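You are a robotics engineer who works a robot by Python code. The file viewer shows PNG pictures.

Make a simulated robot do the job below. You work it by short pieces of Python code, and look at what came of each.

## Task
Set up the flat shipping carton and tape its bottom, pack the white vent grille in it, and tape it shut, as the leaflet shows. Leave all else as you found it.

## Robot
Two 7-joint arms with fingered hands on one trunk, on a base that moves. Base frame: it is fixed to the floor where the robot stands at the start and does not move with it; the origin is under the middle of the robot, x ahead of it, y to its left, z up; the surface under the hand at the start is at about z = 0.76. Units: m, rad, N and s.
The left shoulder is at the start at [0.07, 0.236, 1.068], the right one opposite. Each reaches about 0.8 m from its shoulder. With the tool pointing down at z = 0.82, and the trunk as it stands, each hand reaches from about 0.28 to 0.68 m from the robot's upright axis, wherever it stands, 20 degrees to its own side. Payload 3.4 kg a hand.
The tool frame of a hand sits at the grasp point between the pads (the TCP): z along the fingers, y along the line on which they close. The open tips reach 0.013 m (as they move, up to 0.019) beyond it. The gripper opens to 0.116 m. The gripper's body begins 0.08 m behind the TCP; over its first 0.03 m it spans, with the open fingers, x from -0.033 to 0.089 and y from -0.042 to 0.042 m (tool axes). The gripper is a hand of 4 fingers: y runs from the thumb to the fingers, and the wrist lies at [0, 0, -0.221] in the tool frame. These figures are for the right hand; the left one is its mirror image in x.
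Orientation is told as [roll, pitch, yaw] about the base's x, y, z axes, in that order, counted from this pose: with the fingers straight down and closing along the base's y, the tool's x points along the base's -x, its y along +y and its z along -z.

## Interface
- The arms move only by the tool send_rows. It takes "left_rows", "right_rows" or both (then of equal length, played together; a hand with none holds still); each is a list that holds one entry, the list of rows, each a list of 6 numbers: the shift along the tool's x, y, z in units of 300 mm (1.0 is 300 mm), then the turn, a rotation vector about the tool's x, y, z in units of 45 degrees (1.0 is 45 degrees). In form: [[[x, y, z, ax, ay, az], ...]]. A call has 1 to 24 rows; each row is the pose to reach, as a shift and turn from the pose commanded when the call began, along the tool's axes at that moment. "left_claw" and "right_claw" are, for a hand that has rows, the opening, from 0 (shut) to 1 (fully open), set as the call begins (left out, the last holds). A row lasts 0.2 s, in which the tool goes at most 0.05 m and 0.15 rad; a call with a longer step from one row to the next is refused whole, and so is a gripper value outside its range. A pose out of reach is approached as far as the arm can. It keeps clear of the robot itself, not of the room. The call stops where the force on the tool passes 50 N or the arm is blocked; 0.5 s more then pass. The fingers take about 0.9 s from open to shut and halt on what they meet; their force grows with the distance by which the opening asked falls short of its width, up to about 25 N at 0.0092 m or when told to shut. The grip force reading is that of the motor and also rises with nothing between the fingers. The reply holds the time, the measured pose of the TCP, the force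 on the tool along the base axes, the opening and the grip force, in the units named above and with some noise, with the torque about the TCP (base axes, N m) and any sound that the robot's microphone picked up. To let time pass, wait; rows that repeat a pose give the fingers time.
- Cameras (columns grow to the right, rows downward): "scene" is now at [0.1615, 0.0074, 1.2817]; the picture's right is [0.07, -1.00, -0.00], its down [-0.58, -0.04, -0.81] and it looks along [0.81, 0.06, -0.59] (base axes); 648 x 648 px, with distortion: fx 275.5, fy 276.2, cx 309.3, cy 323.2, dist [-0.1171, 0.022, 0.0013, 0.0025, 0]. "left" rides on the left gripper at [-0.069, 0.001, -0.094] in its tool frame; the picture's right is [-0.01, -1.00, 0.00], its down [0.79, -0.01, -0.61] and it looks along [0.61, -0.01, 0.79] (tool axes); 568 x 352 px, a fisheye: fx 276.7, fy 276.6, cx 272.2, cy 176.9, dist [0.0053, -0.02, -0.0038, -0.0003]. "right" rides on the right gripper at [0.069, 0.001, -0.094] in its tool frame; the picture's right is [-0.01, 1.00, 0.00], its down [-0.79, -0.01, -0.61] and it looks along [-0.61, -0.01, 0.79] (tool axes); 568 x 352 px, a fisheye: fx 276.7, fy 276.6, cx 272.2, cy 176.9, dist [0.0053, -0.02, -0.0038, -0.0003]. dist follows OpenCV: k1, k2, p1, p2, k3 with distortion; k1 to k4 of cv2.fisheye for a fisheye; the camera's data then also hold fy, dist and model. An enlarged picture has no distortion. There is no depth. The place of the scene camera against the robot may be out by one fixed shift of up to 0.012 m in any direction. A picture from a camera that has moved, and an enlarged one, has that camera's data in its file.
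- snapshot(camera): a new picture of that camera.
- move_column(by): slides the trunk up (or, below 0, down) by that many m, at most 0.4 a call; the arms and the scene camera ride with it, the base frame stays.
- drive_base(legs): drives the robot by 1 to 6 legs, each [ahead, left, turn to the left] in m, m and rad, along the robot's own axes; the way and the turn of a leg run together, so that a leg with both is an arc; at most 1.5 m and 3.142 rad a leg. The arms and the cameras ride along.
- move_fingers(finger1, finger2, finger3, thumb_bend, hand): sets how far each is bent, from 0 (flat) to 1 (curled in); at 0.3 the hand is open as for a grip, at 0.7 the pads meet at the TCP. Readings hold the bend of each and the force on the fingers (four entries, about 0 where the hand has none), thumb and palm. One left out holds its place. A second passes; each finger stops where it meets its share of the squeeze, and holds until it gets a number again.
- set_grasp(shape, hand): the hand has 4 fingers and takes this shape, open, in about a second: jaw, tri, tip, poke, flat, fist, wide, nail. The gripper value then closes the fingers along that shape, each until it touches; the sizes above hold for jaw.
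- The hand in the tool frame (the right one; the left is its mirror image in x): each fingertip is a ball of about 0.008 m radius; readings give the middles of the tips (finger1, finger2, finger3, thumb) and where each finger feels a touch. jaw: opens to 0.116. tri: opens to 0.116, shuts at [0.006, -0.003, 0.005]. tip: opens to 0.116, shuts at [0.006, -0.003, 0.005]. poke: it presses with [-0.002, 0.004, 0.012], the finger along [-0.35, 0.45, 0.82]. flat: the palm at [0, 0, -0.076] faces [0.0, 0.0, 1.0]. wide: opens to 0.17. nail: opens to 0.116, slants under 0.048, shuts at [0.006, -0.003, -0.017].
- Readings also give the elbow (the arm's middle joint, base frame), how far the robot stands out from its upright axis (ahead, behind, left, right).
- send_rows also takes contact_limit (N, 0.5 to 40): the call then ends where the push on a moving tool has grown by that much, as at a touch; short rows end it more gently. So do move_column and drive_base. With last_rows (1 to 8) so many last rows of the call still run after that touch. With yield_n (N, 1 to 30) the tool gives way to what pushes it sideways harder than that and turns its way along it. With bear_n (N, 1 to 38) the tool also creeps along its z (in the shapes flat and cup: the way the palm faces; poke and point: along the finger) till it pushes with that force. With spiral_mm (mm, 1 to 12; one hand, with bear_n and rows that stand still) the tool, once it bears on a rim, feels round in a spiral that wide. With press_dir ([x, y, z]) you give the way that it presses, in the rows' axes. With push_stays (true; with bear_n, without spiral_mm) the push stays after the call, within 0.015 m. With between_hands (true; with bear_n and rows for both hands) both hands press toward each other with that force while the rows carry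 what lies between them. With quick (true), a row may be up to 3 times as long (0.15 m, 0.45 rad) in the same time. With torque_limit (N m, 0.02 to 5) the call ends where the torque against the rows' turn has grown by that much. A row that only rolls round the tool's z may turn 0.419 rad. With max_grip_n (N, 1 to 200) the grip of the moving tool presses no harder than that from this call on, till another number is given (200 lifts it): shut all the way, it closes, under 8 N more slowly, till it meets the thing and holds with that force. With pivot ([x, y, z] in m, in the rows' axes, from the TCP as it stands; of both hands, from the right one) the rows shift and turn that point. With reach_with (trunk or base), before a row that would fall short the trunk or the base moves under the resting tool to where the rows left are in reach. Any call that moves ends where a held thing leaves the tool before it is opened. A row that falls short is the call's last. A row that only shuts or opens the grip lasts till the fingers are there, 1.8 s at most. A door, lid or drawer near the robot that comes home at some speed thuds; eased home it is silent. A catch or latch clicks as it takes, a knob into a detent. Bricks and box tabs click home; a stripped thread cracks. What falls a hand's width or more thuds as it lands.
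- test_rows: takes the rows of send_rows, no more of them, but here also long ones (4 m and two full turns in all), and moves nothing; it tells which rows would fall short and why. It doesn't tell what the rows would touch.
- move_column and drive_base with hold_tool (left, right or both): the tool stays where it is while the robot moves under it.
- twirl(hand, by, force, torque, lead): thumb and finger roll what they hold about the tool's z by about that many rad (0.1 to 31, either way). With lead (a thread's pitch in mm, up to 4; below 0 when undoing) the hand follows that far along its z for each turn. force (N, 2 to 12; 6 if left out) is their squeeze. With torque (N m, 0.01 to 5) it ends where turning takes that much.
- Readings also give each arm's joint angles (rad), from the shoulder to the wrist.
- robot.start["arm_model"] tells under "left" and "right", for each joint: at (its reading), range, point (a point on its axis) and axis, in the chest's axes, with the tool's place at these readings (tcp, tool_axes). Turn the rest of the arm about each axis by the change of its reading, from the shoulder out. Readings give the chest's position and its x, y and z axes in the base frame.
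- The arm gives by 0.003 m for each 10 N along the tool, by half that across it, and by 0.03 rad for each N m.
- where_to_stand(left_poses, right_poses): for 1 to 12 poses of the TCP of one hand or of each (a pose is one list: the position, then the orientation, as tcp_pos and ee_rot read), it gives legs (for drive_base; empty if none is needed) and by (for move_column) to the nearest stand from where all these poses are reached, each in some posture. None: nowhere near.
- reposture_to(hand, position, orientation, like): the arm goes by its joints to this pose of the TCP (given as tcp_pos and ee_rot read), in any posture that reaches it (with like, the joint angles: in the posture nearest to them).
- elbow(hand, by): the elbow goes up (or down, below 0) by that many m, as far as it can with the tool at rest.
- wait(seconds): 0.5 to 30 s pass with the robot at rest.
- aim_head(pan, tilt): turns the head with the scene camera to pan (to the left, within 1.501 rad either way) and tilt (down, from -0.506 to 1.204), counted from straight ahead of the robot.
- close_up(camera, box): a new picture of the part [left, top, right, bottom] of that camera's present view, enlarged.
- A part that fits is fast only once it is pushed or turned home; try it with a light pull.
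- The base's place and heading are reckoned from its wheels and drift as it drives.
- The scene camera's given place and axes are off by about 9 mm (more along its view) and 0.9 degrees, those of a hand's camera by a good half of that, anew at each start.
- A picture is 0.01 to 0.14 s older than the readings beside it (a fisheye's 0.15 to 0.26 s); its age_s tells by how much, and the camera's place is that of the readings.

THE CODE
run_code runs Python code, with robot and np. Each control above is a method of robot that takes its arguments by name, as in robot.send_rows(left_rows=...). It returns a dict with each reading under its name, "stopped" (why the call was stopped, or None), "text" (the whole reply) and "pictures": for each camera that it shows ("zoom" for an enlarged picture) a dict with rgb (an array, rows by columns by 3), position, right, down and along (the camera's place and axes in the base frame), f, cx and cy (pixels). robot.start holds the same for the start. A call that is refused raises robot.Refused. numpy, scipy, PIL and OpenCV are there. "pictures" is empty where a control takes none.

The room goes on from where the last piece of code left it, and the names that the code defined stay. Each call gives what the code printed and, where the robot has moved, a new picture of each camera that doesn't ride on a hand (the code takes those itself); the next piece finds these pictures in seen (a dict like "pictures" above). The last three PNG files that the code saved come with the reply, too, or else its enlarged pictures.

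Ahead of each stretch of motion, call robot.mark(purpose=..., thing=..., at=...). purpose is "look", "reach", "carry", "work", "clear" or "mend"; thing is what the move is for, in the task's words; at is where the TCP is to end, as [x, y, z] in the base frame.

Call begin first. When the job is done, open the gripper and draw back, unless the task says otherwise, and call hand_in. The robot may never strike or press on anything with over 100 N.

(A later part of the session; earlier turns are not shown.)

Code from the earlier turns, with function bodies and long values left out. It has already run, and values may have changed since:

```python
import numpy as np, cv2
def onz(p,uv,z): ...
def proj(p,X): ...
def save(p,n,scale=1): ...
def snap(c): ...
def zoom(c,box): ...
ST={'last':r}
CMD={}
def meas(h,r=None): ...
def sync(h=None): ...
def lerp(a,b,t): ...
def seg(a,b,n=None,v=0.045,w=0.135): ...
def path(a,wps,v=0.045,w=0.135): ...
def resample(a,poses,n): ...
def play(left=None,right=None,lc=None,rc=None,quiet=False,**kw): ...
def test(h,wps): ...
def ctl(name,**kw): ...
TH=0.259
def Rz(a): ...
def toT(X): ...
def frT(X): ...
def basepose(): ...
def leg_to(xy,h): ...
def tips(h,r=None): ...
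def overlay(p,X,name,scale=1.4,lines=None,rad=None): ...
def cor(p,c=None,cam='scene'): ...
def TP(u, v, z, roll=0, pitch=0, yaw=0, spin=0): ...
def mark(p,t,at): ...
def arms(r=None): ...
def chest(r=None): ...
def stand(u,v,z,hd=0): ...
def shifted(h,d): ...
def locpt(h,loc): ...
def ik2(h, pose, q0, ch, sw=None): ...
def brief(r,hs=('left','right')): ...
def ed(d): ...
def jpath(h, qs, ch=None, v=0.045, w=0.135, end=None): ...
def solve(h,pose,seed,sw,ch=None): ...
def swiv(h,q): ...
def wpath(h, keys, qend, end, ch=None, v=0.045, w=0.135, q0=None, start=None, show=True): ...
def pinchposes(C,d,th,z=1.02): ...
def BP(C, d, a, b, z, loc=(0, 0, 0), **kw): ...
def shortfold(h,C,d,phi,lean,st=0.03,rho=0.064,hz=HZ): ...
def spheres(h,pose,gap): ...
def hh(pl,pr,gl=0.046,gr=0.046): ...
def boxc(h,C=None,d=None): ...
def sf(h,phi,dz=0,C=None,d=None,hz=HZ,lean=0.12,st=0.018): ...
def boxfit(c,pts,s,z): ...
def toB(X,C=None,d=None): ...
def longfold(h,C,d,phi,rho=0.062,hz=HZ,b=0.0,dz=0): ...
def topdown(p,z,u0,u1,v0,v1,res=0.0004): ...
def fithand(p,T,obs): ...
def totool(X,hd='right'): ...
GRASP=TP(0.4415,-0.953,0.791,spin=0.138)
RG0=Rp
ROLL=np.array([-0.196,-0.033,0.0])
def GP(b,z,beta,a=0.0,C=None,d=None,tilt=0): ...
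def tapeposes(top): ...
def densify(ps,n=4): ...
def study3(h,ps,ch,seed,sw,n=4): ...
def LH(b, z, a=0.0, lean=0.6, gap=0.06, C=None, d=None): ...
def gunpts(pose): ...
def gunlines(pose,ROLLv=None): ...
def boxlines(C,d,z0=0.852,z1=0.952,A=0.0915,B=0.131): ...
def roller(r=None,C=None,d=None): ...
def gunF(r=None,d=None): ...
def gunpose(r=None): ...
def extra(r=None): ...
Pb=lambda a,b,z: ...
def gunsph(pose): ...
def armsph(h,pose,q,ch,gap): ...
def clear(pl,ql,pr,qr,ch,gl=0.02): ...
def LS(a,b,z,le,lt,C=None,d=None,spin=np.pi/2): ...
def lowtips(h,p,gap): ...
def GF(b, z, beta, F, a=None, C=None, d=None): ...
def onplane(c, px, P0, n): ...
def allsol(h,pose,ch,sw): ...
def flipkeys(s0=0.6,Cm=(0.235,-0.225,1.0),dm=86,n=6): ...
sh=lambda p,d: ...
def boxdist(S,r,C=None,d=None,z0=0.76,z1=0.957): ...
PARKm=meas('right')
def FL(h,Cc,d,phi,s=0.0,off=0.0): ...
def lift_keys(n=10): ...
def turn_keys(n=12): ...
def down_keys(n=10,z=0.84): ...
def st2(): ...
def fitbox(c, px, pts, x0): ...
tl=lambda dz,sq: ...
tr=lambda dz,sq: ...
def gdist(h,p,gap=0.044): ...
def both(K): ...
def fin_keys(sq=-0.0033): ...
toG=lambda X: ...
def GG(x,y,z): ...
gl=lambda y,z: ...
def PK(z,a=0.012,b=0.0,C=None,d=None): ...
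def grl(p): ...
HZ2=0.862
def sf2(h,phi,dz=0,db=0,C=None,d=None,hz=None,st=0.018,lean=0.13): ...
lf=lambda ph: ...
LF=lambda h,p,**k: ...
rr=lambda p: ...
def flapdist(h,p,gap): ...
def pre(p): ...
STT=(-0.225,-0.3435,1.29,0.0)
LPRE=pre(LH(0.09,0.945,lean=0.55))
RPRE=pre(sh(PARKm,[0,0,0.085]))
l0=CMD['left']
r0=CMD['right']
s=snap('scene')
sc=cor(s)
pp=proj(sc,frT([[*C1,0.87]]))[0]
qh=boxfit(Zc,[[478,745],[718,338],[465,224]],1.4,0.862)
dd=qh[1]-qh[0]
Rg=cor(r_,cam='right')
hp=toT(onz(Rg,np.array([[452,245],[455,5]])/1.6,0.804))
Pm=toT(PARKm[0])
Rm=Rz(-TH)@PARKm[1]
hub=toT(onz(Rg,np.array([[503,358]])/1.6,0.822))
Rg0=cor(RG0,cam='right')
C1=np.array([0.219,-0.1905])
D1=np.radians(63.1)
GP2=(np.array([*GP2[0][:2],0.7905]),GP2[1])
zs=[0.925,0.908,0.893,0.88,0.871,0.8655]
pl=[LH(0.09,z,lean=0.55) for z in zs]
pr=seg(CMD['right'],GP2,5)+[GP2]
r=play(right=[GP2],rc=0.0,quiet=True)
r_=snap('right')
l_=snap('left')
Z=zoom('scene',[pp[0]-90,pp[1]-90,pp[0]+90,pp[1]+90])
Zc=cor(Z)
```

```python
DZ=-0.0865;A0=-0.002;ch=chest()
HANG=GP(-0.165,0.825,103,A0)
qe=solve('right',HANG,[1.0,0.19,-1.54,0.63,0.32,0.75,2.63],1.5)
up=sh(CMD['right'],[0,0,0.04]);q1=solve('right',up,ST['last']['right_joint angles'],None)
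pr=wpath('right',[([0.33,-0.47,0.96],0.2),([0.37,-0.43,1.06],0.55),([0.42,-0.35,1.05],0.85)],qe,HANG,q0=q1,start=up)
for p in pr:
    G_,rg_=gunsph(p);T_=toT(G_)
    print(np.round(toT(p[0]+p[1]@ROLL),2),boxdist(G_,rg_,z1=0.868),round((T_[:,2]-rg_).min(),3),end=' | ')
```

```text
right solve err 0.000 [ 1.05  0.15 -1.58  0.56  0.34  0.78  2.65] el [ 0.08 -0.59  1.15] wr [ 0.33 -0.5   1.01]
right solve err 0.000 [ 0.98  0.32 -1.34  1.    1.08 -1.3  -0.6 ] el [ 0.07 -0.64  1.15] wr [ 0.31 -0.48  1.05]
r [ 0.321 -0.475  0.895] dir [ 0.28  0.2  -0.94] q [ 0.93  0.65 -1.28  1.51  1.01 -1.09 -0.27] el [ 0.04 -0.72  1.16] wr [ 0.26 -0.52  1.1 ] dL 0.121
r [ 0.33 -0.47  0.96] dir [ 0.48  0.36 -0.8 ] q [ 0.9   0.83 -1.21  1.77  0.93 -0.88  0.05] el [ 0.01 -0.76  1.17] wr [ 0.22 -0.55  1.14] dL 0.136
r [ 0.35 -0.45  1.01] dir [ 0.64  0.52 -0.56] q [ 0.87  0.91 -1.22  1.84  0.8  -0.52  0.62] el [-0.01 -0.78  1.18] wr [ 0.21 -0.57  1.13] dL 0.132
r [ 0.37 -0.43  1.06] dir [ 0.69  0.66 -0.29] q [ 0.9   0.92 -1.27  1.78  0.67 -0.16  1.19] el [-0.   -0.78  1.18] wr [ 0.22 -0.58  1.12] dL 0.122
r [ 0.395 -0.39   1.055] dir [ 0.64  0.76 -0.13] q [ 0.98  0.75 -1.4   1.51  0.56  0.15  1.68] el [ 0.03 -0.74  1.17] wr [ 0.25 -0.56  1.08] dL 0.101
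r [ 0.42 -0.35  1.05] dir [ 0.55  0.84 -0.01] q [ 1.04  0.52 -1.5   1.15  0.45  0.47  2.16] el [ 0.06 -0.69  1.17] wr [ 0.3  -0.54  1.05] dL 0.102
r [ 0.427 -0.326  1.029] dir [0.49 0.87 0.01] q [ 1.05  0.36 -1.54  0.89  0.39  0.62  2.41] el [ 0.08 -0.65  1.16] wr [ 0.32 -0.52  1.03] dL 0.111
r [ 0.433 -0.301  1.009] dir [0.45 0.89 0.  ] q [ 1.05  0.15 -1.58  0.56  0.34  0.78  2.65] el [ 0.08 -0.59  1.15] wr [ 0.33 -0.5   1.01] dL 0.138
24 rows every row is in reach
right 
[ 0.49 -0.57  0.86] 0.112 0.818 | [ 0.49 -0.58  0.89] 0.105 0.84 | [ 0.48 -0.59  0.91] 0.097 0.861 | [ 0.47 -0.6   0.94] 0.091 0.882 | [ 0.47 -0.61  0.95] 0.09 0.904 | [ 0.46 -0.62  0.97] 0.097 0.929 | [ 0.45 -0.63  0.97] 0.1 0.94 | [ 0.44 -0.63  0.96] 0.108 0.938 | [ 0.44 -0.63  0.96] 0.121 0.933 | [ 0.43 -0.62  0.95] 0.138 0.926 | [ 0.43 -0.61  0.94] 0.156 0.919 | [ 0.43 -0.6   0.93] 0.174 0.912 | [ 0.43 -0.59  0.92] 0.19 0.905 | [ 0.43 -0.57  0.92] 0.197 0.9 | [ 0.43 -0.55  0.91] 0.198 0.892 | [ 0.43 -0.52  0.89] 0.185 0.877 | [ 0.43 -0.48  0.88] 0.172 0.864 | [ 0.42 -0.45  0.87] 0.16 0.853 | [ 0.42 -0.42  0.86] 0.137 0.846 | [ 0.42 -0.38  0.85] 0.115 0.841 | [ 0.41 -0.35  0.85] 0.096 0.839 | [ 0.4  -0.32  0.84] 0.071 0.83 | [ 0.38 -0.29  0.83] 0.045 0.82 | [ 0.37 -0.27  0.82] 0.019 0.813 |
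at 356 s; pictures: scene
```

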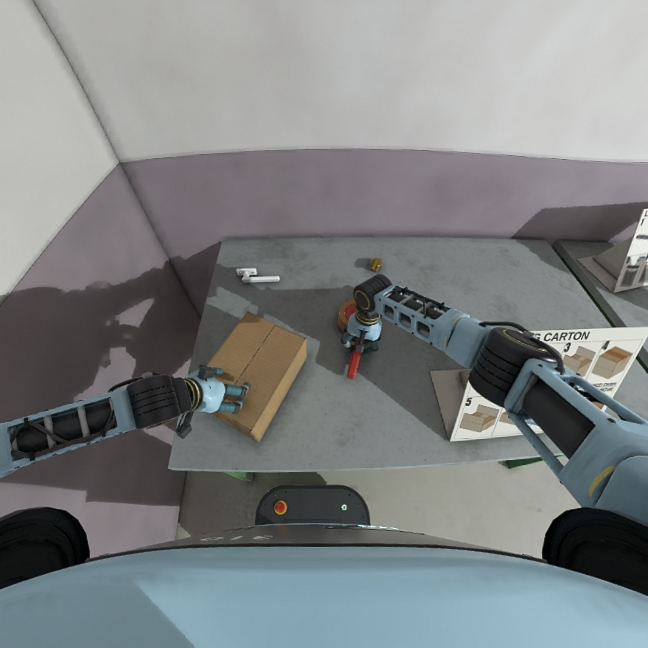

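```python
pr=wpath('right',[([0.335,-0.455,0.97],0.2),([0.375,-0.40,1.09],0.55),([0.42,-0.335,1.07],0.85)],qe,HANG,q0=q1,start=up,show=False)
pr=seg(CMD['right'],up,2)+pr;print(len(pr),min(boxdist(*gunsph(p),z1=0.868) for p in pr))
mark('carry','the tape gun to the far end wall',HANG[0])
n=len(pr)//2
r=play(right=pr[:n],left=[shifted('left',[0,0,0.003])]*n,quiet=True);print(r['stopped']);arms();gunF()
if not r['stopped']:
    r=play(right=pr[n:],quiet=True);print(r['stopped']);arms();gunF();print(swiv('right',np.array(r['right_joint angles'])))
Y0=np.array(r['right_fingertips'])[:,1]
Z=zoom('scene',[pp[0]-70,pp[1]-130,pp[0]+110,pp[1]+50]);Zc=cor(Z);overlay(Zc,[frT([*C1,0.862])],'a.png',1.4,lines=boxlines(C1,D1,0.76,0.862)+gunlines(meas('right')))
r_=snap('right');save(r_,'b.png',1.6);l_=snap('left');save(l_,'c.png',1.6)
```

```text
26 0.019
None
  left tcp [ 0.1501 -0.1583  0.8887] wrist [ 0.0478 -0.1063  1.0776] elbow [-0.1065  0.139   1.1756] leaflet d 0.520 q [0.272, 1.197, -1.061, 2.288, 0.372, -0.883, -0.77]
  right tcp [ 0.359  -0.425   1.0385] wrist [ 0.2161 -0.5533  1.1478] elbow [-0.0126 -0.7561  1.1344] leaflet d 0.135 q [0.66, 0.791, -0.904, 1.847, 0.86, -0.614, 0.431]
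  roller [-0.2506 -0.3818  0.9625] F(e,t,z) [ 0.  -0.5  0.1] T(e,t,z) [ 0.31 -0.11 -0.03] | left F [-1.4  0.4 16.8] ff [26.4, 20.7, 25.5, 0.1, 25.1] tips y [ 0.0186  0.0157 -0.0149 -0.0146]
None
  left tcp [ 0.1502 -0.1579  0.8887] wrist [ 0.0479 -0.1059  1.0776] elbow [-0.1065  0.139   1.1756] leaflet d 0.520 q [0.271, 1.199, -1.061, 2.29, 0.372, -0.883, -0.768]
  right tcp [ 0.4345 -0.3003  1.0089] wrist [ 0.3349 -0.4976  1.0086] elbow [ 0.0525 -0.5682  1.1098] leaflet d 0.144 q [0.764, 0.033, -0.553, 0.628, 2.21, -0.836, -0.106]
  roller [-0.0004 -0.1645  0.8258] F(e,t,z) [ 0.   0.  -1.2] T(e,t,z) [ 0.02  0.02 -0.03] | left F [-1.4  0.4 17.8] ff [24.5, 23.9, 22.6, 0.0, 24.7] tips y [ 0.0168  0.0157 -0.0149 -0.0146]
0.46000329152796443
at 362 s; pictures: scene, a.png, b.png, c.png
```

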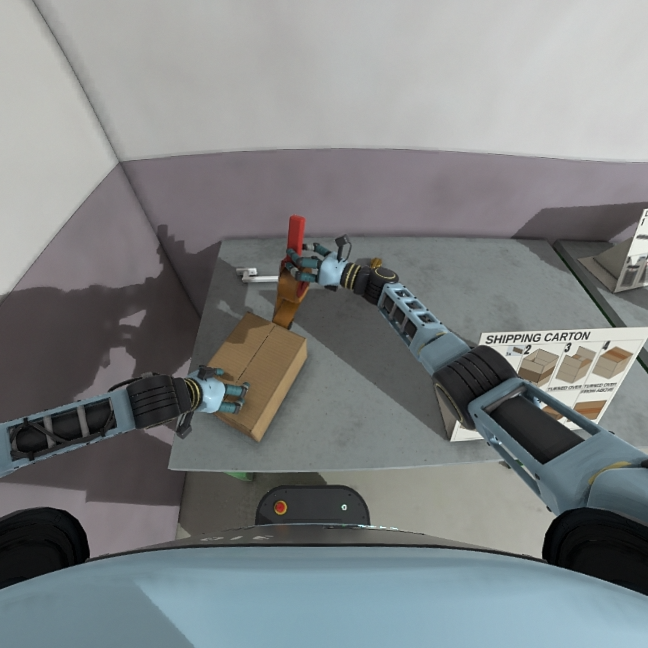

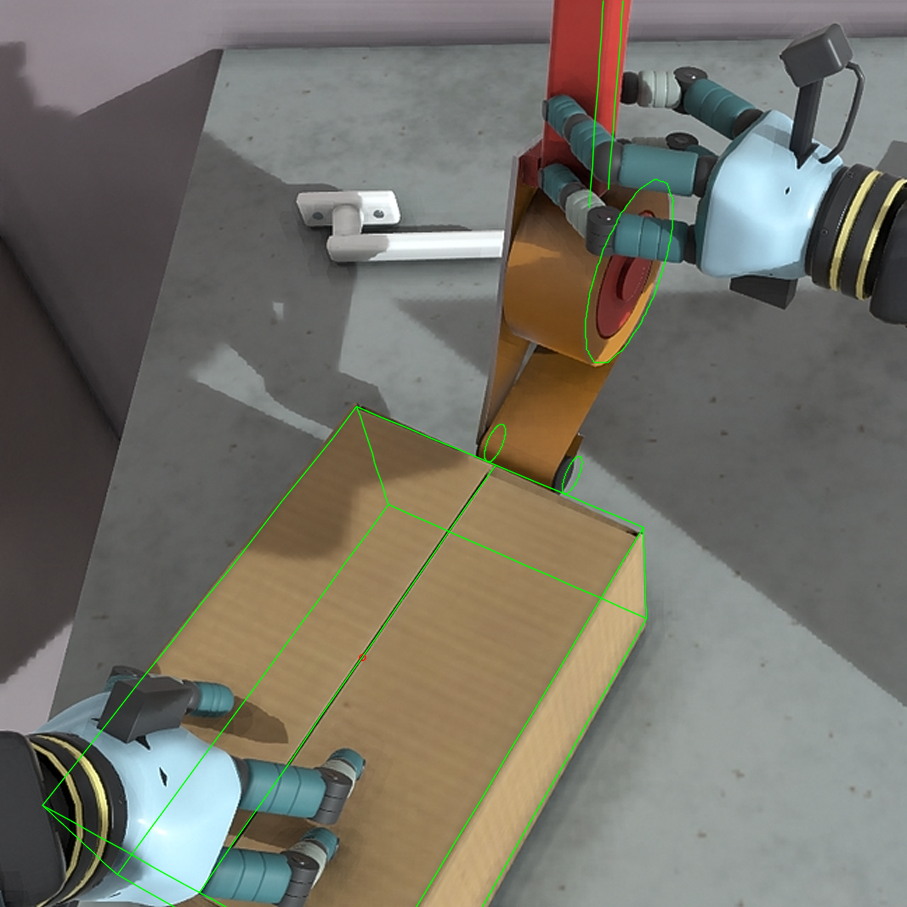

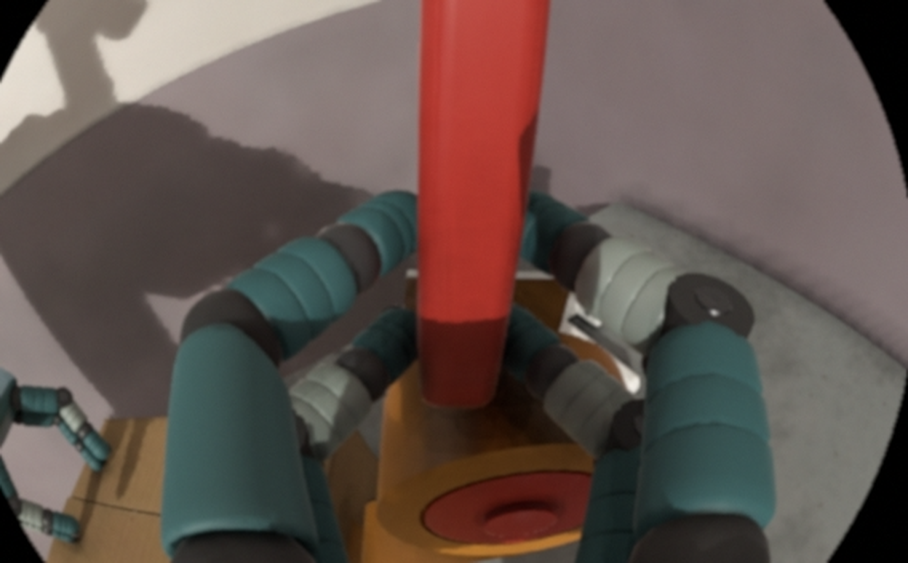

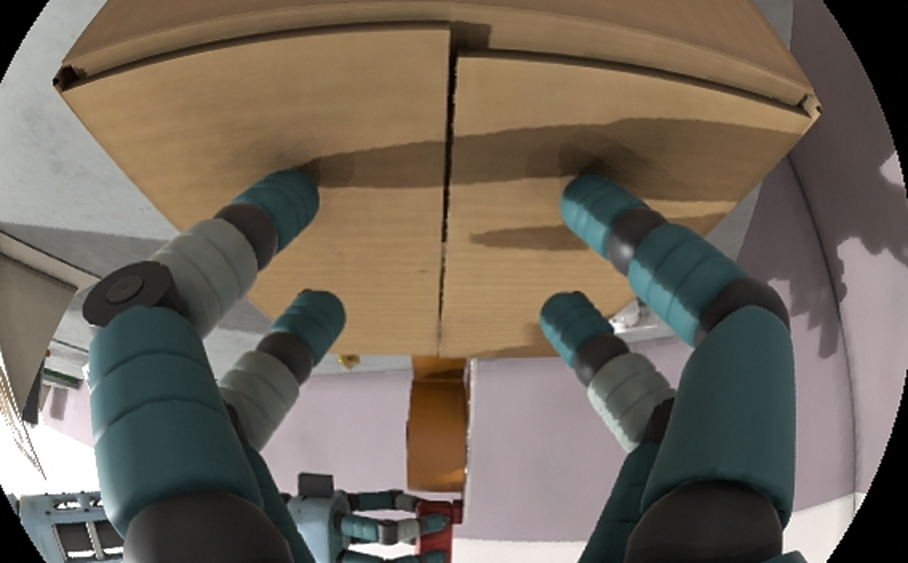

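```python
qr=np.array(ST['last']['right_joint angles'])
runS=[GP(-0.15,0.818,104,A0),GP(-0.12,0.865,100,A0),GP(-0.11,0.873,77,A0),GP(-0.05,0.873,75,A0),GP(0.02,0.873,73,A0)]
runE=[GP(0.02,0.873,73,A0),GP(0.08,0.87,57,A0),GP(0.135,0.865,46,A0),GP(0.15,0.857,25,A0),GP(0.134,0.82,21,A0),GP(0.137,0.815,58,A0)]
ch=chest();c2=stand(-0.335,-0.325,1.29,0)
for sw in (0.46,0.7,0.9):
    print('sw',sw);study3('right',runS,ch,qr,sw);q=qr
    for p in densify(runS): q=ik2('right',p,q,ch,sw)[0]
    for p in [runS[-1]]:
        for k in np.linspace(0,1,6): q=ik2('right',p,q,(ch[0]+(c2[0]-ch[0])*k,ch[1]),sw)[0]
    study3('right',runE,c2,q,sw)
print(test('right',runS))
```

```text
sw 0.46
r 3 tcp [ 0.423 -0.296  1.   ] err 0.000 sw 0.46 q [ 0.73  0.03 -0.57  0.65  2.22 -0.82 -0.11] el [ 0.05 -0.57  1.1 ] wr [ 0.32 -0.49  1.  ] dL 0.144
r 7 tcp [ 0.384 -0.277  1.052] err 0.000 sw 0.46 q [ 0.55  0.15 -0.58  1.19  1.94 -0.63  0.22] el [ 0.01 -0.6   1.07] wr [ 0.28 -0.47  1.05] dL 0.147
r 11 tcp [ 0.306 -0.237  1.071] err 0.000 sw 0.46 q [ 0.37  0.22 -0.69  1.59  1.6  -0.44  0.18] el [-0.04 -0.62  1.05] wr [ 0.21 -0.43  1.07] dL 0.181
r 15 tcp [ 0.246 -0.206  1.071] err 0.000 sw 0.46 q [ 0.29  0.26 -0.82  1.77  1.29 -0.31  0.44] el [-0.06 -0.63  1.04] wr [ 0.15 -0.4   1.07] dL 0.207
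r 19 tcp [ 0.177 -0.172  1.07 ] err 0.000 sw 0.46 q [ 0.25  0.29 -1.03  1.9   0.43 -0.2   1.23] el [-0.07 -0.63  1.03] wr [ 0.08 -0.37  1.07] dL 0.228
r 3 tcp [ 0.177 -0.172  1.07 ] err 0.000 sw 0.46 q [ 0.41  0.15 -0.81  1.55  1.49 -0.33  0.22] el [-0.14 -0.58  1.05] wr [ 0.08 -0.37  1.07] dL 0.288
r 7 tcp [ 0.076 -0.12   1.052] err 0.000 sw 0.46 q [ 0.32  0.18 -1.09  1.73  0.3  -0.14  1.07] el [-0.17 -0.59  1.04] wr [-0.02 -0.32  1.05] dL 0.324
r 11 tcp [-0.003 -0.08   1.029] err 0.000 sw 0.46 q [ 0.33  0.15 -1.35  1.73 -0.94 -0.28  2.09] el [-0.17 -0.57  1.03] wr [-0.1  -0.28  1.03] dL 0.334
r 15 tcp [-0.062 -0.05   0.97 ] err 0.000 sw 0.46 q [ 0.32  0.05 -1.57  1.51 -1.48 -0.45  2.26] el [-0.18 -0.55  1.03] wr [-0.16 -0.25  0.97] dL 0.349
r 19 tcp [-0.054 -0.054  0.921] err 0.000 sw 0.46 q [ 0.3   0.01 -1.57  1.3  -1.85 -0.47  2.58] el [-0.19 -0.53  1.03] wr [-0.15 -0.25  0.92] dL 0.358
r 23 tcp [ 0.028 -0.096  0.999] err 0.000 sw 0.46 q [ 0.3   0.16 -1.27  1.61 -1.36 -0.15  2.71] el [-0.18 -0.58  1.03] wr [-0.07 -0.29  1.  ] dL 0.335
sw 0.7
r 3 tcp [ 0.423 -0.296  1.   ] err 0.000 sw 0.70 q [ 0.78  0.1  -0.79  0.65  2.5  -0.77 -0.19] el [ 0.05 -0.58  1.11] wr [ 0.32 -0.49  1.  ] dL 0.137
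r 7 tcp [ 0.384 -0.277  1.052] err 0.000 sw 0.70 q [ 0.64  0.26 -0.8   1.19  2.24 -0.52  0.1 ] el [ 0.02 -0.63  1.09] wr [ 0.28 -0.47  1.05] dL 0.133
r 11 tcp [ 0.306 -0.237  1.071] err 0.000 sw 0.70 q [ 0.5   0.34 -0.89  1.59  1.85 -0.28  0.11] el [-0.01 -0.65  1.07] wr [ 0.21 -0.43  1.07] dL 0.163
r 15 tcp [ 0.246 -0.206  1.071] err 0.000 sw 0.70 q [ 0.45  0.38 -1.02  1.77  1.19 -0.14  0.7 ] el [-0.03 -0.66  1.06] wr [ 0.15 -0.4   1.07] dL 0.186
r 19 tcp [ 0.177 -0.172  1.07 ] err 0.000 sw 0.70 q [ 0.45  0.38 -1.22  1.9  -0.37 -0.2   2.19] el [-0.03 -0.65  1.06] wr [ 0.08 -0.37  1.07] dL 0.202
r 3 tcp [ 0.177 -0.172  1.07 ] err 0.000 sw 0.70 q [ 0.55  0.26 -1.01  1.55  1.67 -0.17  0.21] el [-0.11 -0.61  1.07] wr [ 0.08 -0.37  1.07] dL 0.271
r 7 tcp [ 0.076 -0.12   1.052] err 0.000 sw 0.70 q [ 0.5   0.26 -1.27  1.73 -0.65 -0.18  2.2 ] el [-0.13 -0.6   1.06] wr [-0.02 -0.32  1.05] dL 0.299
r 11 tcp [-0.003 -0.08   1.029] err 0.000 sw 0.70 q [ 0.52  0.18 -1.53  1.73 -1.04 -0.42  2.37] el [-0.13 -0.58  1.05] wr [-0.1  -0.28  1.03] dL 0.306
r 15 tcp [-0.062 -0.05   0.97 ] err 0.000 sw 0.70 q [ 0.49  0.04 -1.75  1.51 -1.34 -0.6   2.31] el [-0.14 -0.54  1.05] wr [-0.16 -0.25  0.97] dL 0.327
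r 19 tcp [-0.054 -0.054  0.921] err 0.000 sw 0.70 q [ 0.45 -0.   -1.76  1.3  -1.61 -0.6   2.53] el [-0.15 -0.53  1.04] wr [-0.15 -0.25  0.92] dL 0.338
r 23 tcp [ 0.028 -0.096  0.999] err 0.000 sw 0.70 q [ 0.48  0.2  -1.46  1.61 -1.34 -0.31  2.87] el [-0.14 -0.59  1.05] wr [-0.07 -0.29  1.  ] dL 0.308
sw 0.9
r 3 tcp [ 0.423 -0.296  1.   ] err 0.000 sw 0.90 q [ 0.83  0.14 -0.99  0.65  2.75 -0.74 -0.26] el [ 0.06 -0.59  1.12] wr [ 0.32 -0.49  1.  ] dL 0.133
r 7 tcp [ 0.384 -0.277  1.052] err 0.000 sw 0.90 q [ 0.73  0.33 -0.99  1.19  2.56 -0.45 -0.06] el [ 0.04 -0.64  1.1 ] wr [ 0.28 -0.47  1.05] dL 0.126
r 11 tcp [ 0.306 -0.237  1.071] err 0.000 sw 0.90 q [ 0.63  0.43 -1.07  1.59  2.28 -0.16 -0.19] el [ 0.01 -0.67  1.09] wr [ 0.21 -0.43  1.07] dL 0.151
r 15 tcp [ 0.246 -0.206  1.071] err 0.000 sw 0.90 q [ 0.6   0.45 -1.2   1.77 -0.27 -0.05  2.3 ] el [ 0.   -0.67  1.09] wr [ 0.15 -0.4   1.07] dL 0.172
r 19 tcp [ 0.177 -0.172  1.07 ] err 0.000 sw 0.90 q [ 0.63  0.42 -1.39  1.9  -0.78 -0.29  2.74] el [ 0.   -0.66  1.08] wr [ 0.08 -0.37  1.07] dL 0.185
r 3 tcp [ 0.177 -0.172  1.07 ] err 0.000 sw 0.90 q [ 0.69  0.33 -1.18  1.55  2.34 -0.05 -0.31] el [-0.09 -0.62  1.09] wr [ 0.08 -0.37  1.07] dL 0.260
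r 7 tcp [ 0.076 -0.12   1.052] err 0.000 sw 0.90 q [ 0.67  0.29 -1.44  1.73  2.2   0.28 -0.5 ] el [-0.1  -0.61  1.08] wr [-0.02 -0.32  1.05] dL 0.282
r 11 tcp [-0.003 -0.08   1.029] err 0.000 sw 0.90 q [ 0.68  0.17 -1.68  1.73  2.1   0.55 -0.62] el [-0.1  -0.58  1.08] wr [-0.1  -0.28  1.03] dL 0.289
r 15 tcp [-0.062 -0.05   0.97 ] err 0.000 sw 0.90 q [ 0.63  0.   -1.89  1.51  1.91  0.73 -0.77] el [-0.11 -0.53  1.06] wr [-0.16 -0.25  0.97] dL 0.315
r 19 tcp [-0.054 -0.054  0.921] err 0.000 sw 0.90 q [ 0.57 -0.04 -1.91  1.3   1.69  0.72 -0.6 ] el [-0.13 -0.52  1.06] wr [-0.15 -0.25  0.92] dL 0.328
r 23 tcp [ 0.028 -0.096  0.999] err 0.000 sw 0.90 q [ 0.64  0.2  -1.62  1.61  1.86  0.44 -0.17] el [-0.11 -0.59  1.07] wr [-0.07 -0.29  1.  ] dL 0.291
every row is in reach
right fingertips at the last pose, as now bent (base frame): [[0.505, 0.068, 1.094], [0.515, 0.065, 1.057], [0.486, 0.071, 1.048], [0.476, 0.073, 1.085]]
at 362 s; pictures: scene
```

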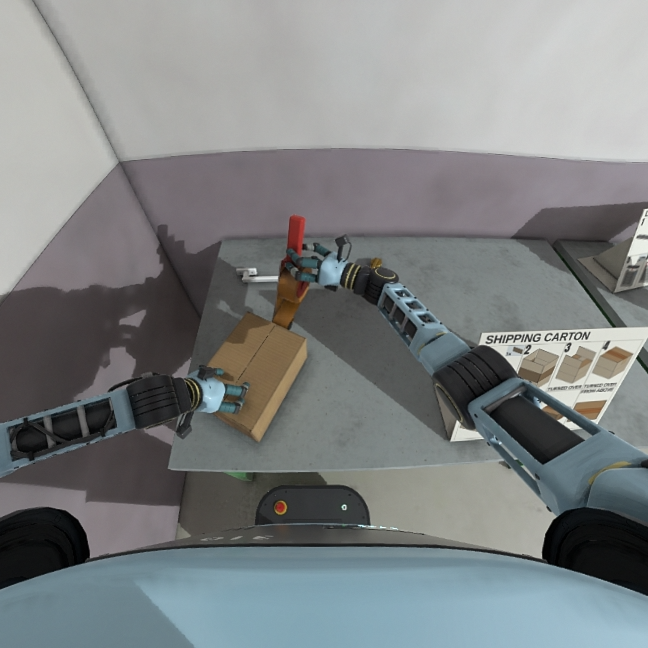

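```python
A0=-0.003
mark('work','tape the carton shut with the tape gun',GP(-0.117,0.818,104,A0)[0])
pr=[GP(-0.148,0.819,104,A0),GP(-0.136,0.818,104,A0),GP(-0.126,0.818,104,A0),GP(-0.118,0.818,104,A0),GP(-0.118,0.818,104,A0),GP(-0.118,0.818,104,A0)]
r=play(right=pr,quiet=True);gunF();print(r['stopped'],r['right_joint angles']);gp=gunpose();print(toB(toT(gp[0]+gp[1]@ROLL)))
e,t=ed(D1);Ft=-(Rz(-TH)@np.array(r['right_mean force']))@t;print(Ft)
BW=-0.118+float(np.clip((5.2-Ft)*0.0047,-0.006,0.008));print(BW)
pr=[GP(BW,0.818,104,A0)]+seg(GP(BW,0.818,104,A0),GP(BW,0.860,102,A0),5)
r=play(right=pr,quiet=True);gunF();print(r['stopped'],r['right_joint angles']);gp=gunpose();print(toB(toT(gp[0]+gp[1]@ROLL)))
Z=zoom('scene',[245,280,325,360]);save(Z,'a.png',1.4)
Zr=zoom('right',[200,270,290,352]);save(Zr,'b.png',1.4)
```

```text
roller [-0.0038 -0.1239  0.817 ] F(e,t,z) [ 0.4 -4.2 -0.7] T(e,t,z) [-0.76  0.04 -0.08] | left F [-1.2  1.1 17.9] ff [22.0, 29.5, 18.7, 0.0, 28.1] tips y [ 0.0153  0.0194 -0.0118 -0.0156]
None [0.597, 0.112, -0.634, 0.937, 2.206, -0.686, -0.047]
[[-0.0039 -0.148   0.809 ]]
3.7820622054108393
-0.11133569236543094
  roller [-0.0039 -0.1183  0.8581] F(e,t,z) [-1.7 -4.2 -0.2] T(e,t,z) [-0.94  0.11 -0.04] | left F [-1.5  1.4 17.6] ff [21.9, 30.9, 17.7, 0.0, 29.7] tips y [ 0.0153  0.02   -0.0116 -0.016 ]
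None [0.581, 0.222, -0.717, 1.206, 2.112, -0.546, 0.159]
[[-0.0042 -0.1458  0.8502]]
at 365 s; pictures: scene, a.png, b.png
```

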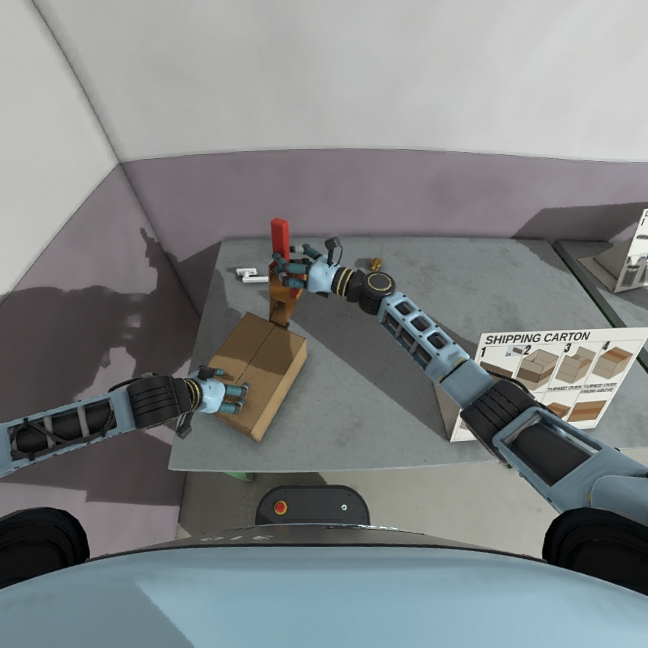

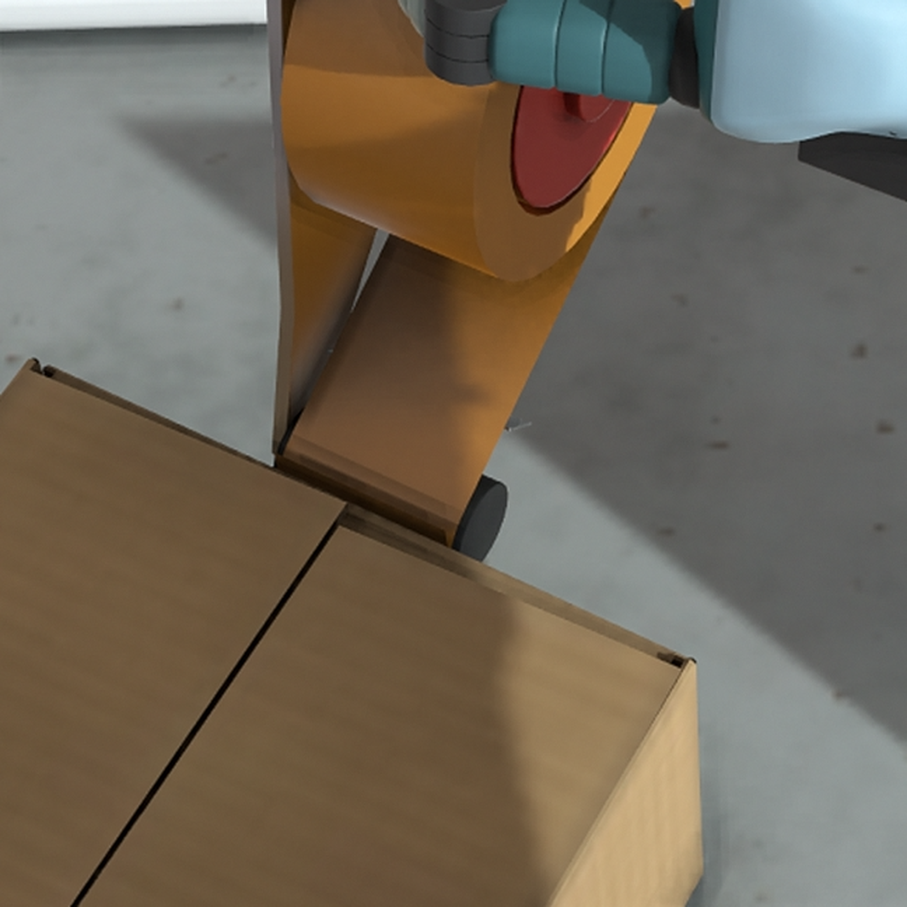

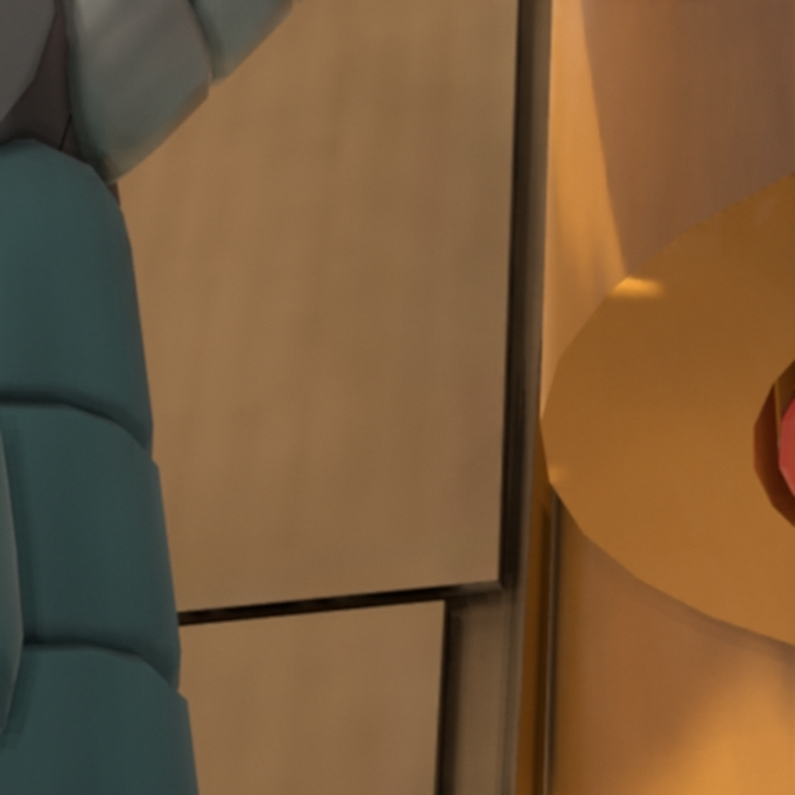

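```python
A0=-0.0015
pr=[GP(-0.113,0.868,101,A0),GP(-0.116,0.874,99,A0),GP(-0.119,0.877,96,A0),GP(-0.121,0.878,92,A0),GP(-0.120,0.877,88,A0),GP(-0.115,0.8755,84,A0),GP(-0.106,0.8745,80,A0),GP(-0.094,0.8742,77,A0)]
r=play(right=pr,quiet=True);gunF();print(r['stopped'],r['right_joint angles']);gp=gunpose();print(toB(toT(gp[0]+gp[1]@ROLL)))
Z=zoom('scene',[235,280,315,360]);save(Z,'a.png',1.4)
Zl=zoom('left',[200,150,350,300]);save(Zl,'b.png',1.4)
print(test('right',[GP(-0.05,0.873,75,A0),GP(0.018,0.873,73,A0)])[:100],swiv('right',np.array(r['right_joint angles'])))
```

```text
roller [-0.0012 -0.0938  0.8753] F(e,t,z) [ 0.1 -0.2 -1. ] T(e,t,z) [0.13 0.03 0.01] | left F [-1.5  0.3 16.3] ff [24.9, 22.8, 25.0, 0.0, 23.6] tips y [ 0.0156  0.0161 -0.0149 -0.0149]
None [0.522, 0.382, -0.967, 1.651, 1.803, -0.197, 0.194]
[[-0.0013 -0.0985  0.8756]]
every row is in reach
right fingertips at the last pose, as now bent (base frame): [[0.506, 0.067, 1 0.759094192737782
at 367 s; pictures: scene, a.png, b.png
```

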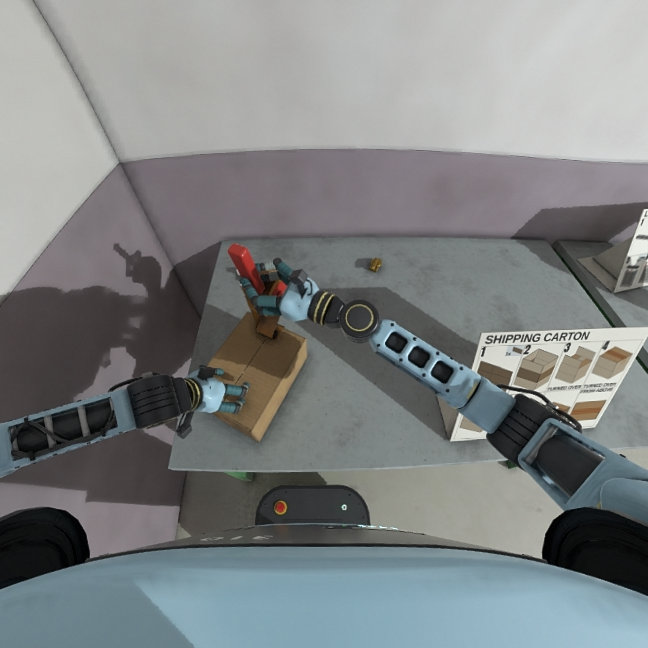

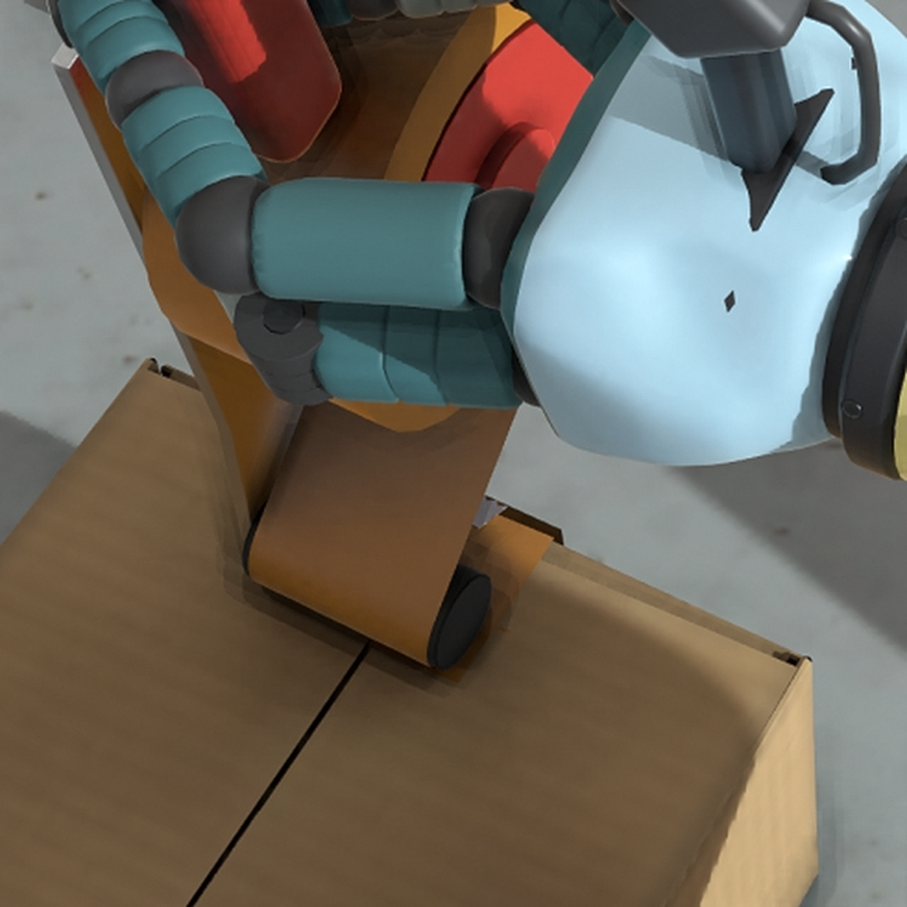

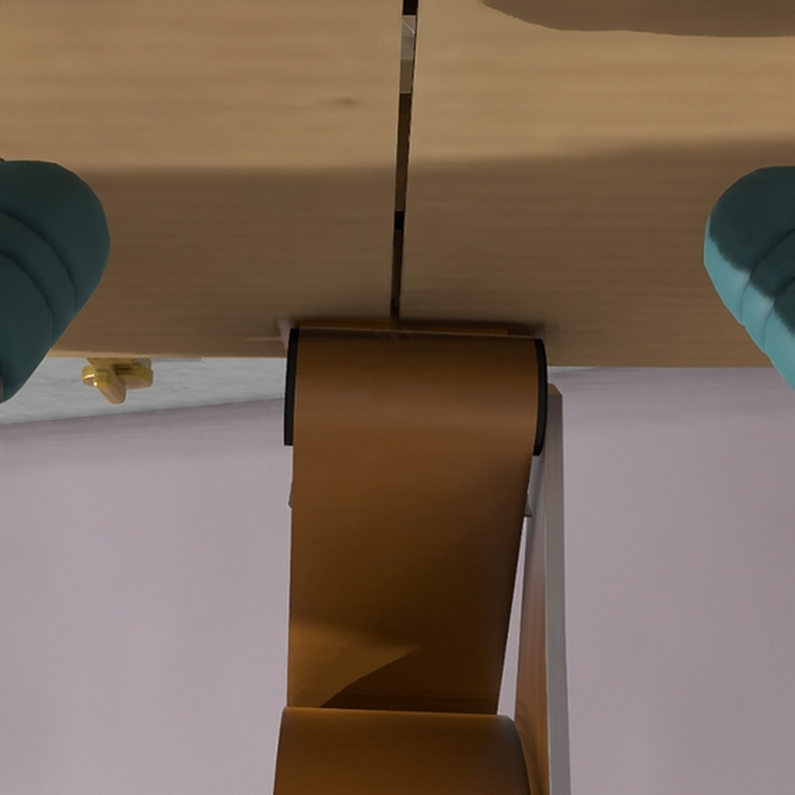

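```python
A0=-0.004
pr=[GP(-0.097,0.871,77,A0),GP(-0.094,0.8685,77,A0),GP(-0.085,0.8685,76.5,A0),GP(-0.074,0.8685,76,A0)]
r=play(right=pr,quiet=True);gunF();print(r['stopped'],r['right_joint angles'])
Fz=r['right_contact_force'][2]+3.9;zc=0.8685+float(np.clip((Fz-6.5)*0.0008,-0.004,0.003));print(zc)
pr=[GP(-0.064,zc,75.5,A0)]+seg(GP(-0.064,zc,75.5,A0),GP(-0.025,zc,74.5,A0),4)
r=play(right=pr,quiet=True);gunF();print(r['stopped'],r['right_joint angles'])
Fz=r['right_contact_force'][2]+3.9;zc2=zc+float(np.clip((Fz-6.5)*0.0008,-0.003,0.003));print(zc2)
pr=[GP(-0.016,zc2,74.3,A0)]+seg(GP(-0.016,zc2,74.3,A0),GP(0.018,zc2,73.5,A0),4)
print(test('right',pr)[:60])
r=play(right=pr,quiet=True);gunF();print(r['stopped']);arms()
Z=zoom('scene',[190,280,330,420]);save(Z,'a.png',1.4)
l_=snap('left');save(l_,'b.png',1.6)
```

```text
roller [-0.0026 -0.079   0.8744] F(e,t,z) [ 0.2 -0.7 10.5] T(e,t,z) [-0.4  -0.01 -0.03] | left F [-1.5 -0.3 16. ] ff [23.6, 26.8, 20.5, 0.0, 26.9] tips y [ 0.0156  0.017  -0.0142 -0.0149]
None [0.532, 0.412, -1.047, 1.705, 1.723, -0.11, 0.255]
0.8715
  roller [-0.0046 -0.0255  0.8747] F(e,t,z) [ 0.  -0.7  6.4] T(e,t,z) [-0.18  0.12  0.01] | left F [-1.8  0.4 16.4] ff [24.1, 25.2, 22.0, 0.0, 25.8] tips y [ 0.0156  0.017  -0.0142 -0.0149]
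None [0.859, 0.496, -1.531, 1.838, 2.065, 0.298, 0.136]
0.87182
every row is in reach
right fingertips at the last pose, as 
  roller [-0.0044  0.0155  0.8733] F(e,t,z) [ 0.9 -1.3  4.7] T(e,t,z) [-0.05  0.12 -0.04] | left F [-1.8  0.7 16.5] ff [24.6, 24.4, 23.5, 0.0, 24.7] tips y [ 0.0156  0.017  -0.0142 -0.0149]
None
  left tcp [ 0.15   -0.158   0.8887] wrist [ 0.0474 -0.1062  1.0775] elbow [-0.1037  0.1394  1.1757] leaflet d 0.520 q [0.272, 1.196, -1.063, 2.283, 0.374, -0.88, -0.773]
  right tcp [ 0.1814 -0.1764  1.0706] wrist [ 0.0811 -0.3734  1.0705] elbow [ 0.0451 -0.6717  1.1245] leaflet d 0.168 q [0.878, 0.45, -1.634, 1.911, 2.176, 0.438, -0.016]
at 371 s; pictures: scene, a.png, b.png
```

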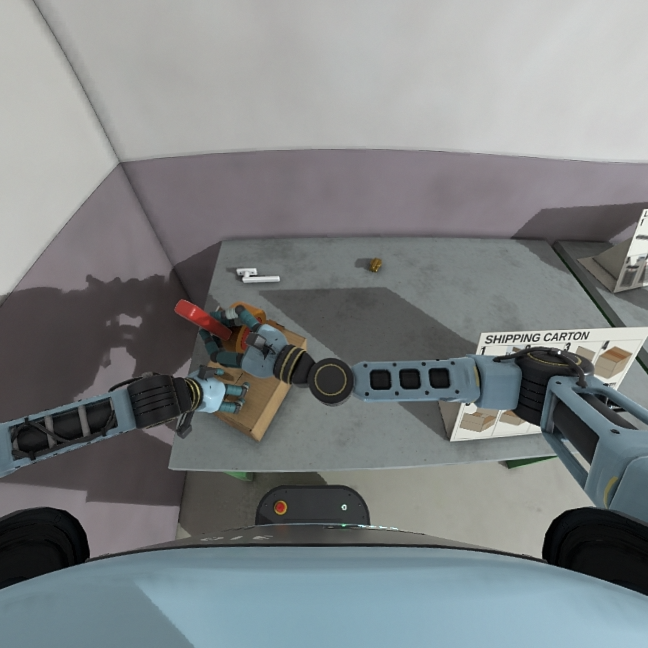

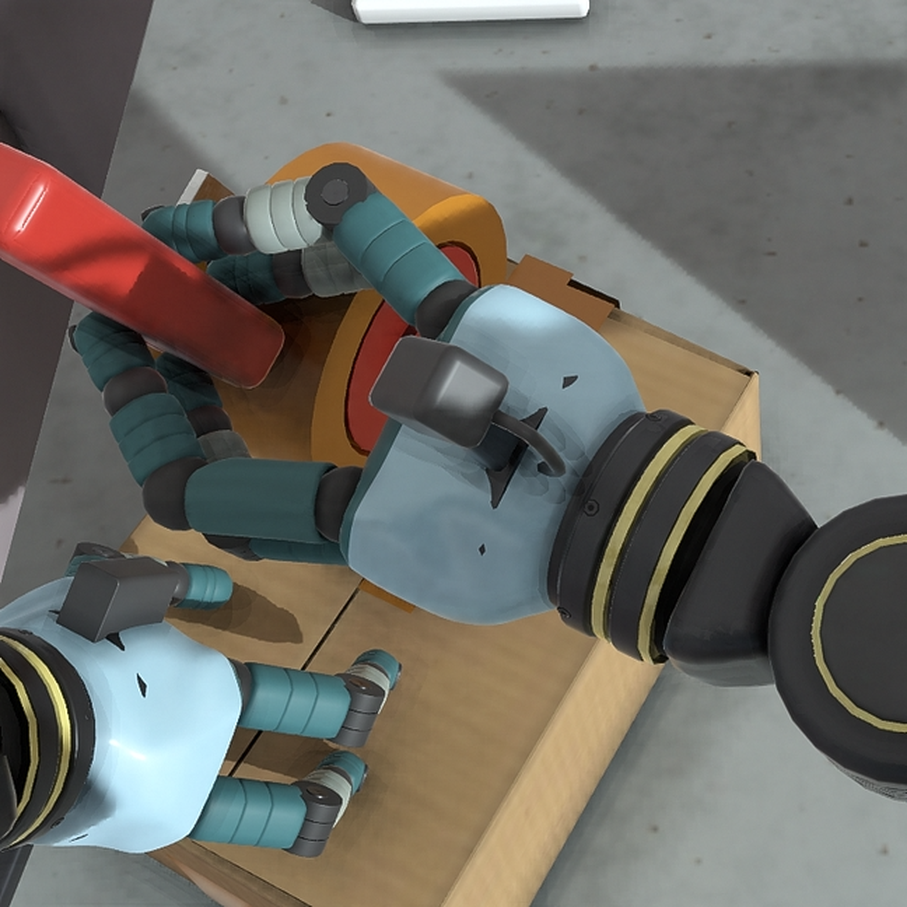

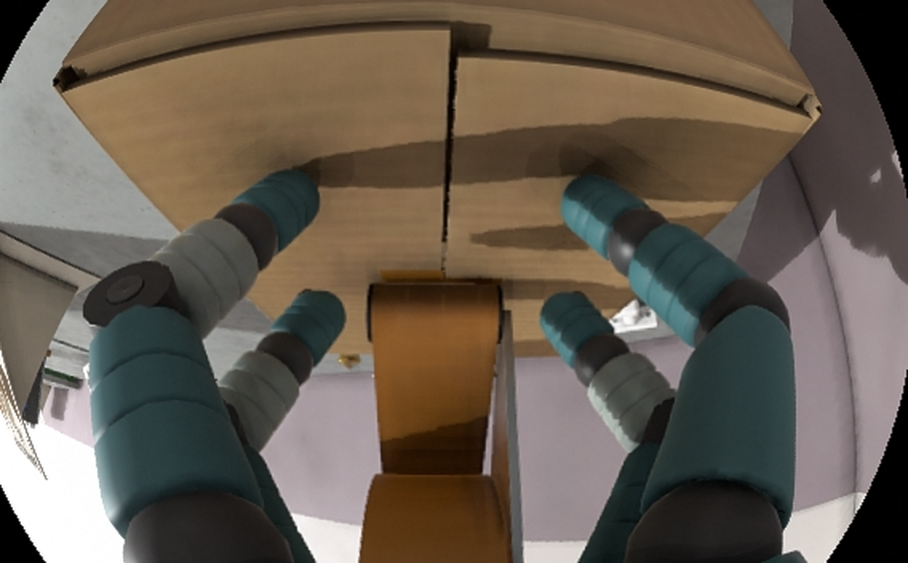

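```python
import inspect
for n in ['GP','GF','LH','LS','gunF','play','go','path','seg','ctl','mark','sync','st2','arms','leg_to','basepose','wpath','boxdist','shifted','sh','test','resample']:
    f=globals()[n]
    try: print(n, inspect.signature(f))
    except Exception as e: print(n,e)
print(C1,D1,A0,HZ2)
print(CMD)
try:
    gunF()
except Exception as e: print(e)
st2()
p=snap('scene')
save(p,'/tmp/s.png') if False else None
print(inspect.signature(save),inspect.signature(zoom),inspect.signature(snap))
```

```text
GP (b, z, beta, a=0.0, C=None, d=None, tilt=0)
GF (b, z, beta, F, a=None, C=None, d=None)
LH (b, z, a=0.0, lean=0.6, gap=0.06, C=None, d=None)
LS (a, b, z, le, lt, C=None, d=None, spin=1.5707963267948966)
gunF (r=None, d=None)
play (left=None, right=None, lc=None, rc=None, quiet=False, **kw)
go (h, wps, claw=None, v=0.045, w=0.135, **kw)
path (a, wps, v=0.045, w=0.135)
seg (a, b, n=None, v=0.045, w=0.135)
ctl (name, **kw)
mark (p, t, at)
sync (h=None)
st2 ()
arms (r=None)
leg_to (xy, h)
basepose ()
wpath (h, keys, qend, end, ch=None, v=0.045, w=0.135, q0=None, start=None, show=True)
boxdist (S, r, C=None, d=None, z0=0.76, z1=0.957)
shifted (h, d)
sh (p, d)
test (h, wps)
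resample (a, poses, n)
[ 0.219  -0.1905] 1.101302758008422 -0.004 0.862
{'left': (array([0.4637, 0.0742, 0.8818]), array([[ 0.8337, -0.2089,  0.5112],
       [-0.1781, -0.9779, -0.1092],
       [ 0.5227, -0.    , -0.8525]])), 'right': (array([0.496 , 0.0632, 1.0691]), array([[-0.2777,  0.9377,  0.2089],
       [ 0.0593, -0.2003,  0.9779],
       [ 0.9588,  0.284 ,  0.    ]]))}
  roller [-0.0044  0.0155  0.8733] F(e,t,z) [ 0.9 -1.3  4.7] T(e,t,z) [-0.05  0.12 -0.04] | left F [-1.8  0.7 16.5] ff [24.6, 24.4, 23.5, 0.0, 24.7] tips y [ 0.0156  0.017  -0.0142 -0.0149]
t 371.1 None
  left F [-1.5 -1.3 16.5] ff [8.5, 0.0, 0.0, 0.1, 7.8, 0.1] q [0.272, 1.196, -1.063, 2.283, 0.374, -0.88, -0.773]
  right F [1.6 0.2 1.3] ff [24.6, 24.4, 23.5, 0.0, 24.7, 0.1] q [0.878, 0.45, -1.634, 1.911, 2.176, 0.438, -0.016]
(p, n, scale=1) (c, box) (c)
at 371 s; pictures: none, as the robot has not moved
```

```python
for c in ['scene','left','right']:
    p=snap(c); save(p,c)
print(arms())
print(basepose(), chest())
```

```text
Traceback (most recent call last):
  File "code174", line 2, in <module>
    p=snap(c); save(p,c)
               ~~~~^^^^^
  File "code3", line 36, in save
    im.save(n)
    ~~~~~~~^^^
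ValueError: unknown file extension:
at 371 s; pictures: none, as the robot has not moved
```

```python
for c in ['scene','left','right']:
    p=snap(c); save(p,c+'.png')
print(arms())
print(basepose(), chest())
```

```text
left tcp [ 0.15   -0.158   0.8887] wrist [ 0.0474 -0.1062  1.0775] elbow [-0.1037  0.1394  1.1757] leaflet d 0.520 q [0.272, 1.196, -1.063, 2.283, 0.374, -0.88, -0.773]
  right tcp [ 0.1814 -0.1764  1.0706] wrist [ 0.0811 -0.3734  1.0705] elbow [ 0.0451 -0.6717  1.1245] leaflet d 0.168 q [0.878, 0.45, -1.634, 1.911, 2.176, 0.438, -0.016]
None
[ 0.1443 -0.1981  0.26  ] (array([ 0.1495, -0.2015,  1.2914]), array([[ 0.9666, -0.2562,  0.0002],
       [ 0.2562,  0.9666, -0.0002],
       [-0.0002,  0.0002,  1.    ]]))
at 371 s; pictures: scene.png, left.png, right.png
```

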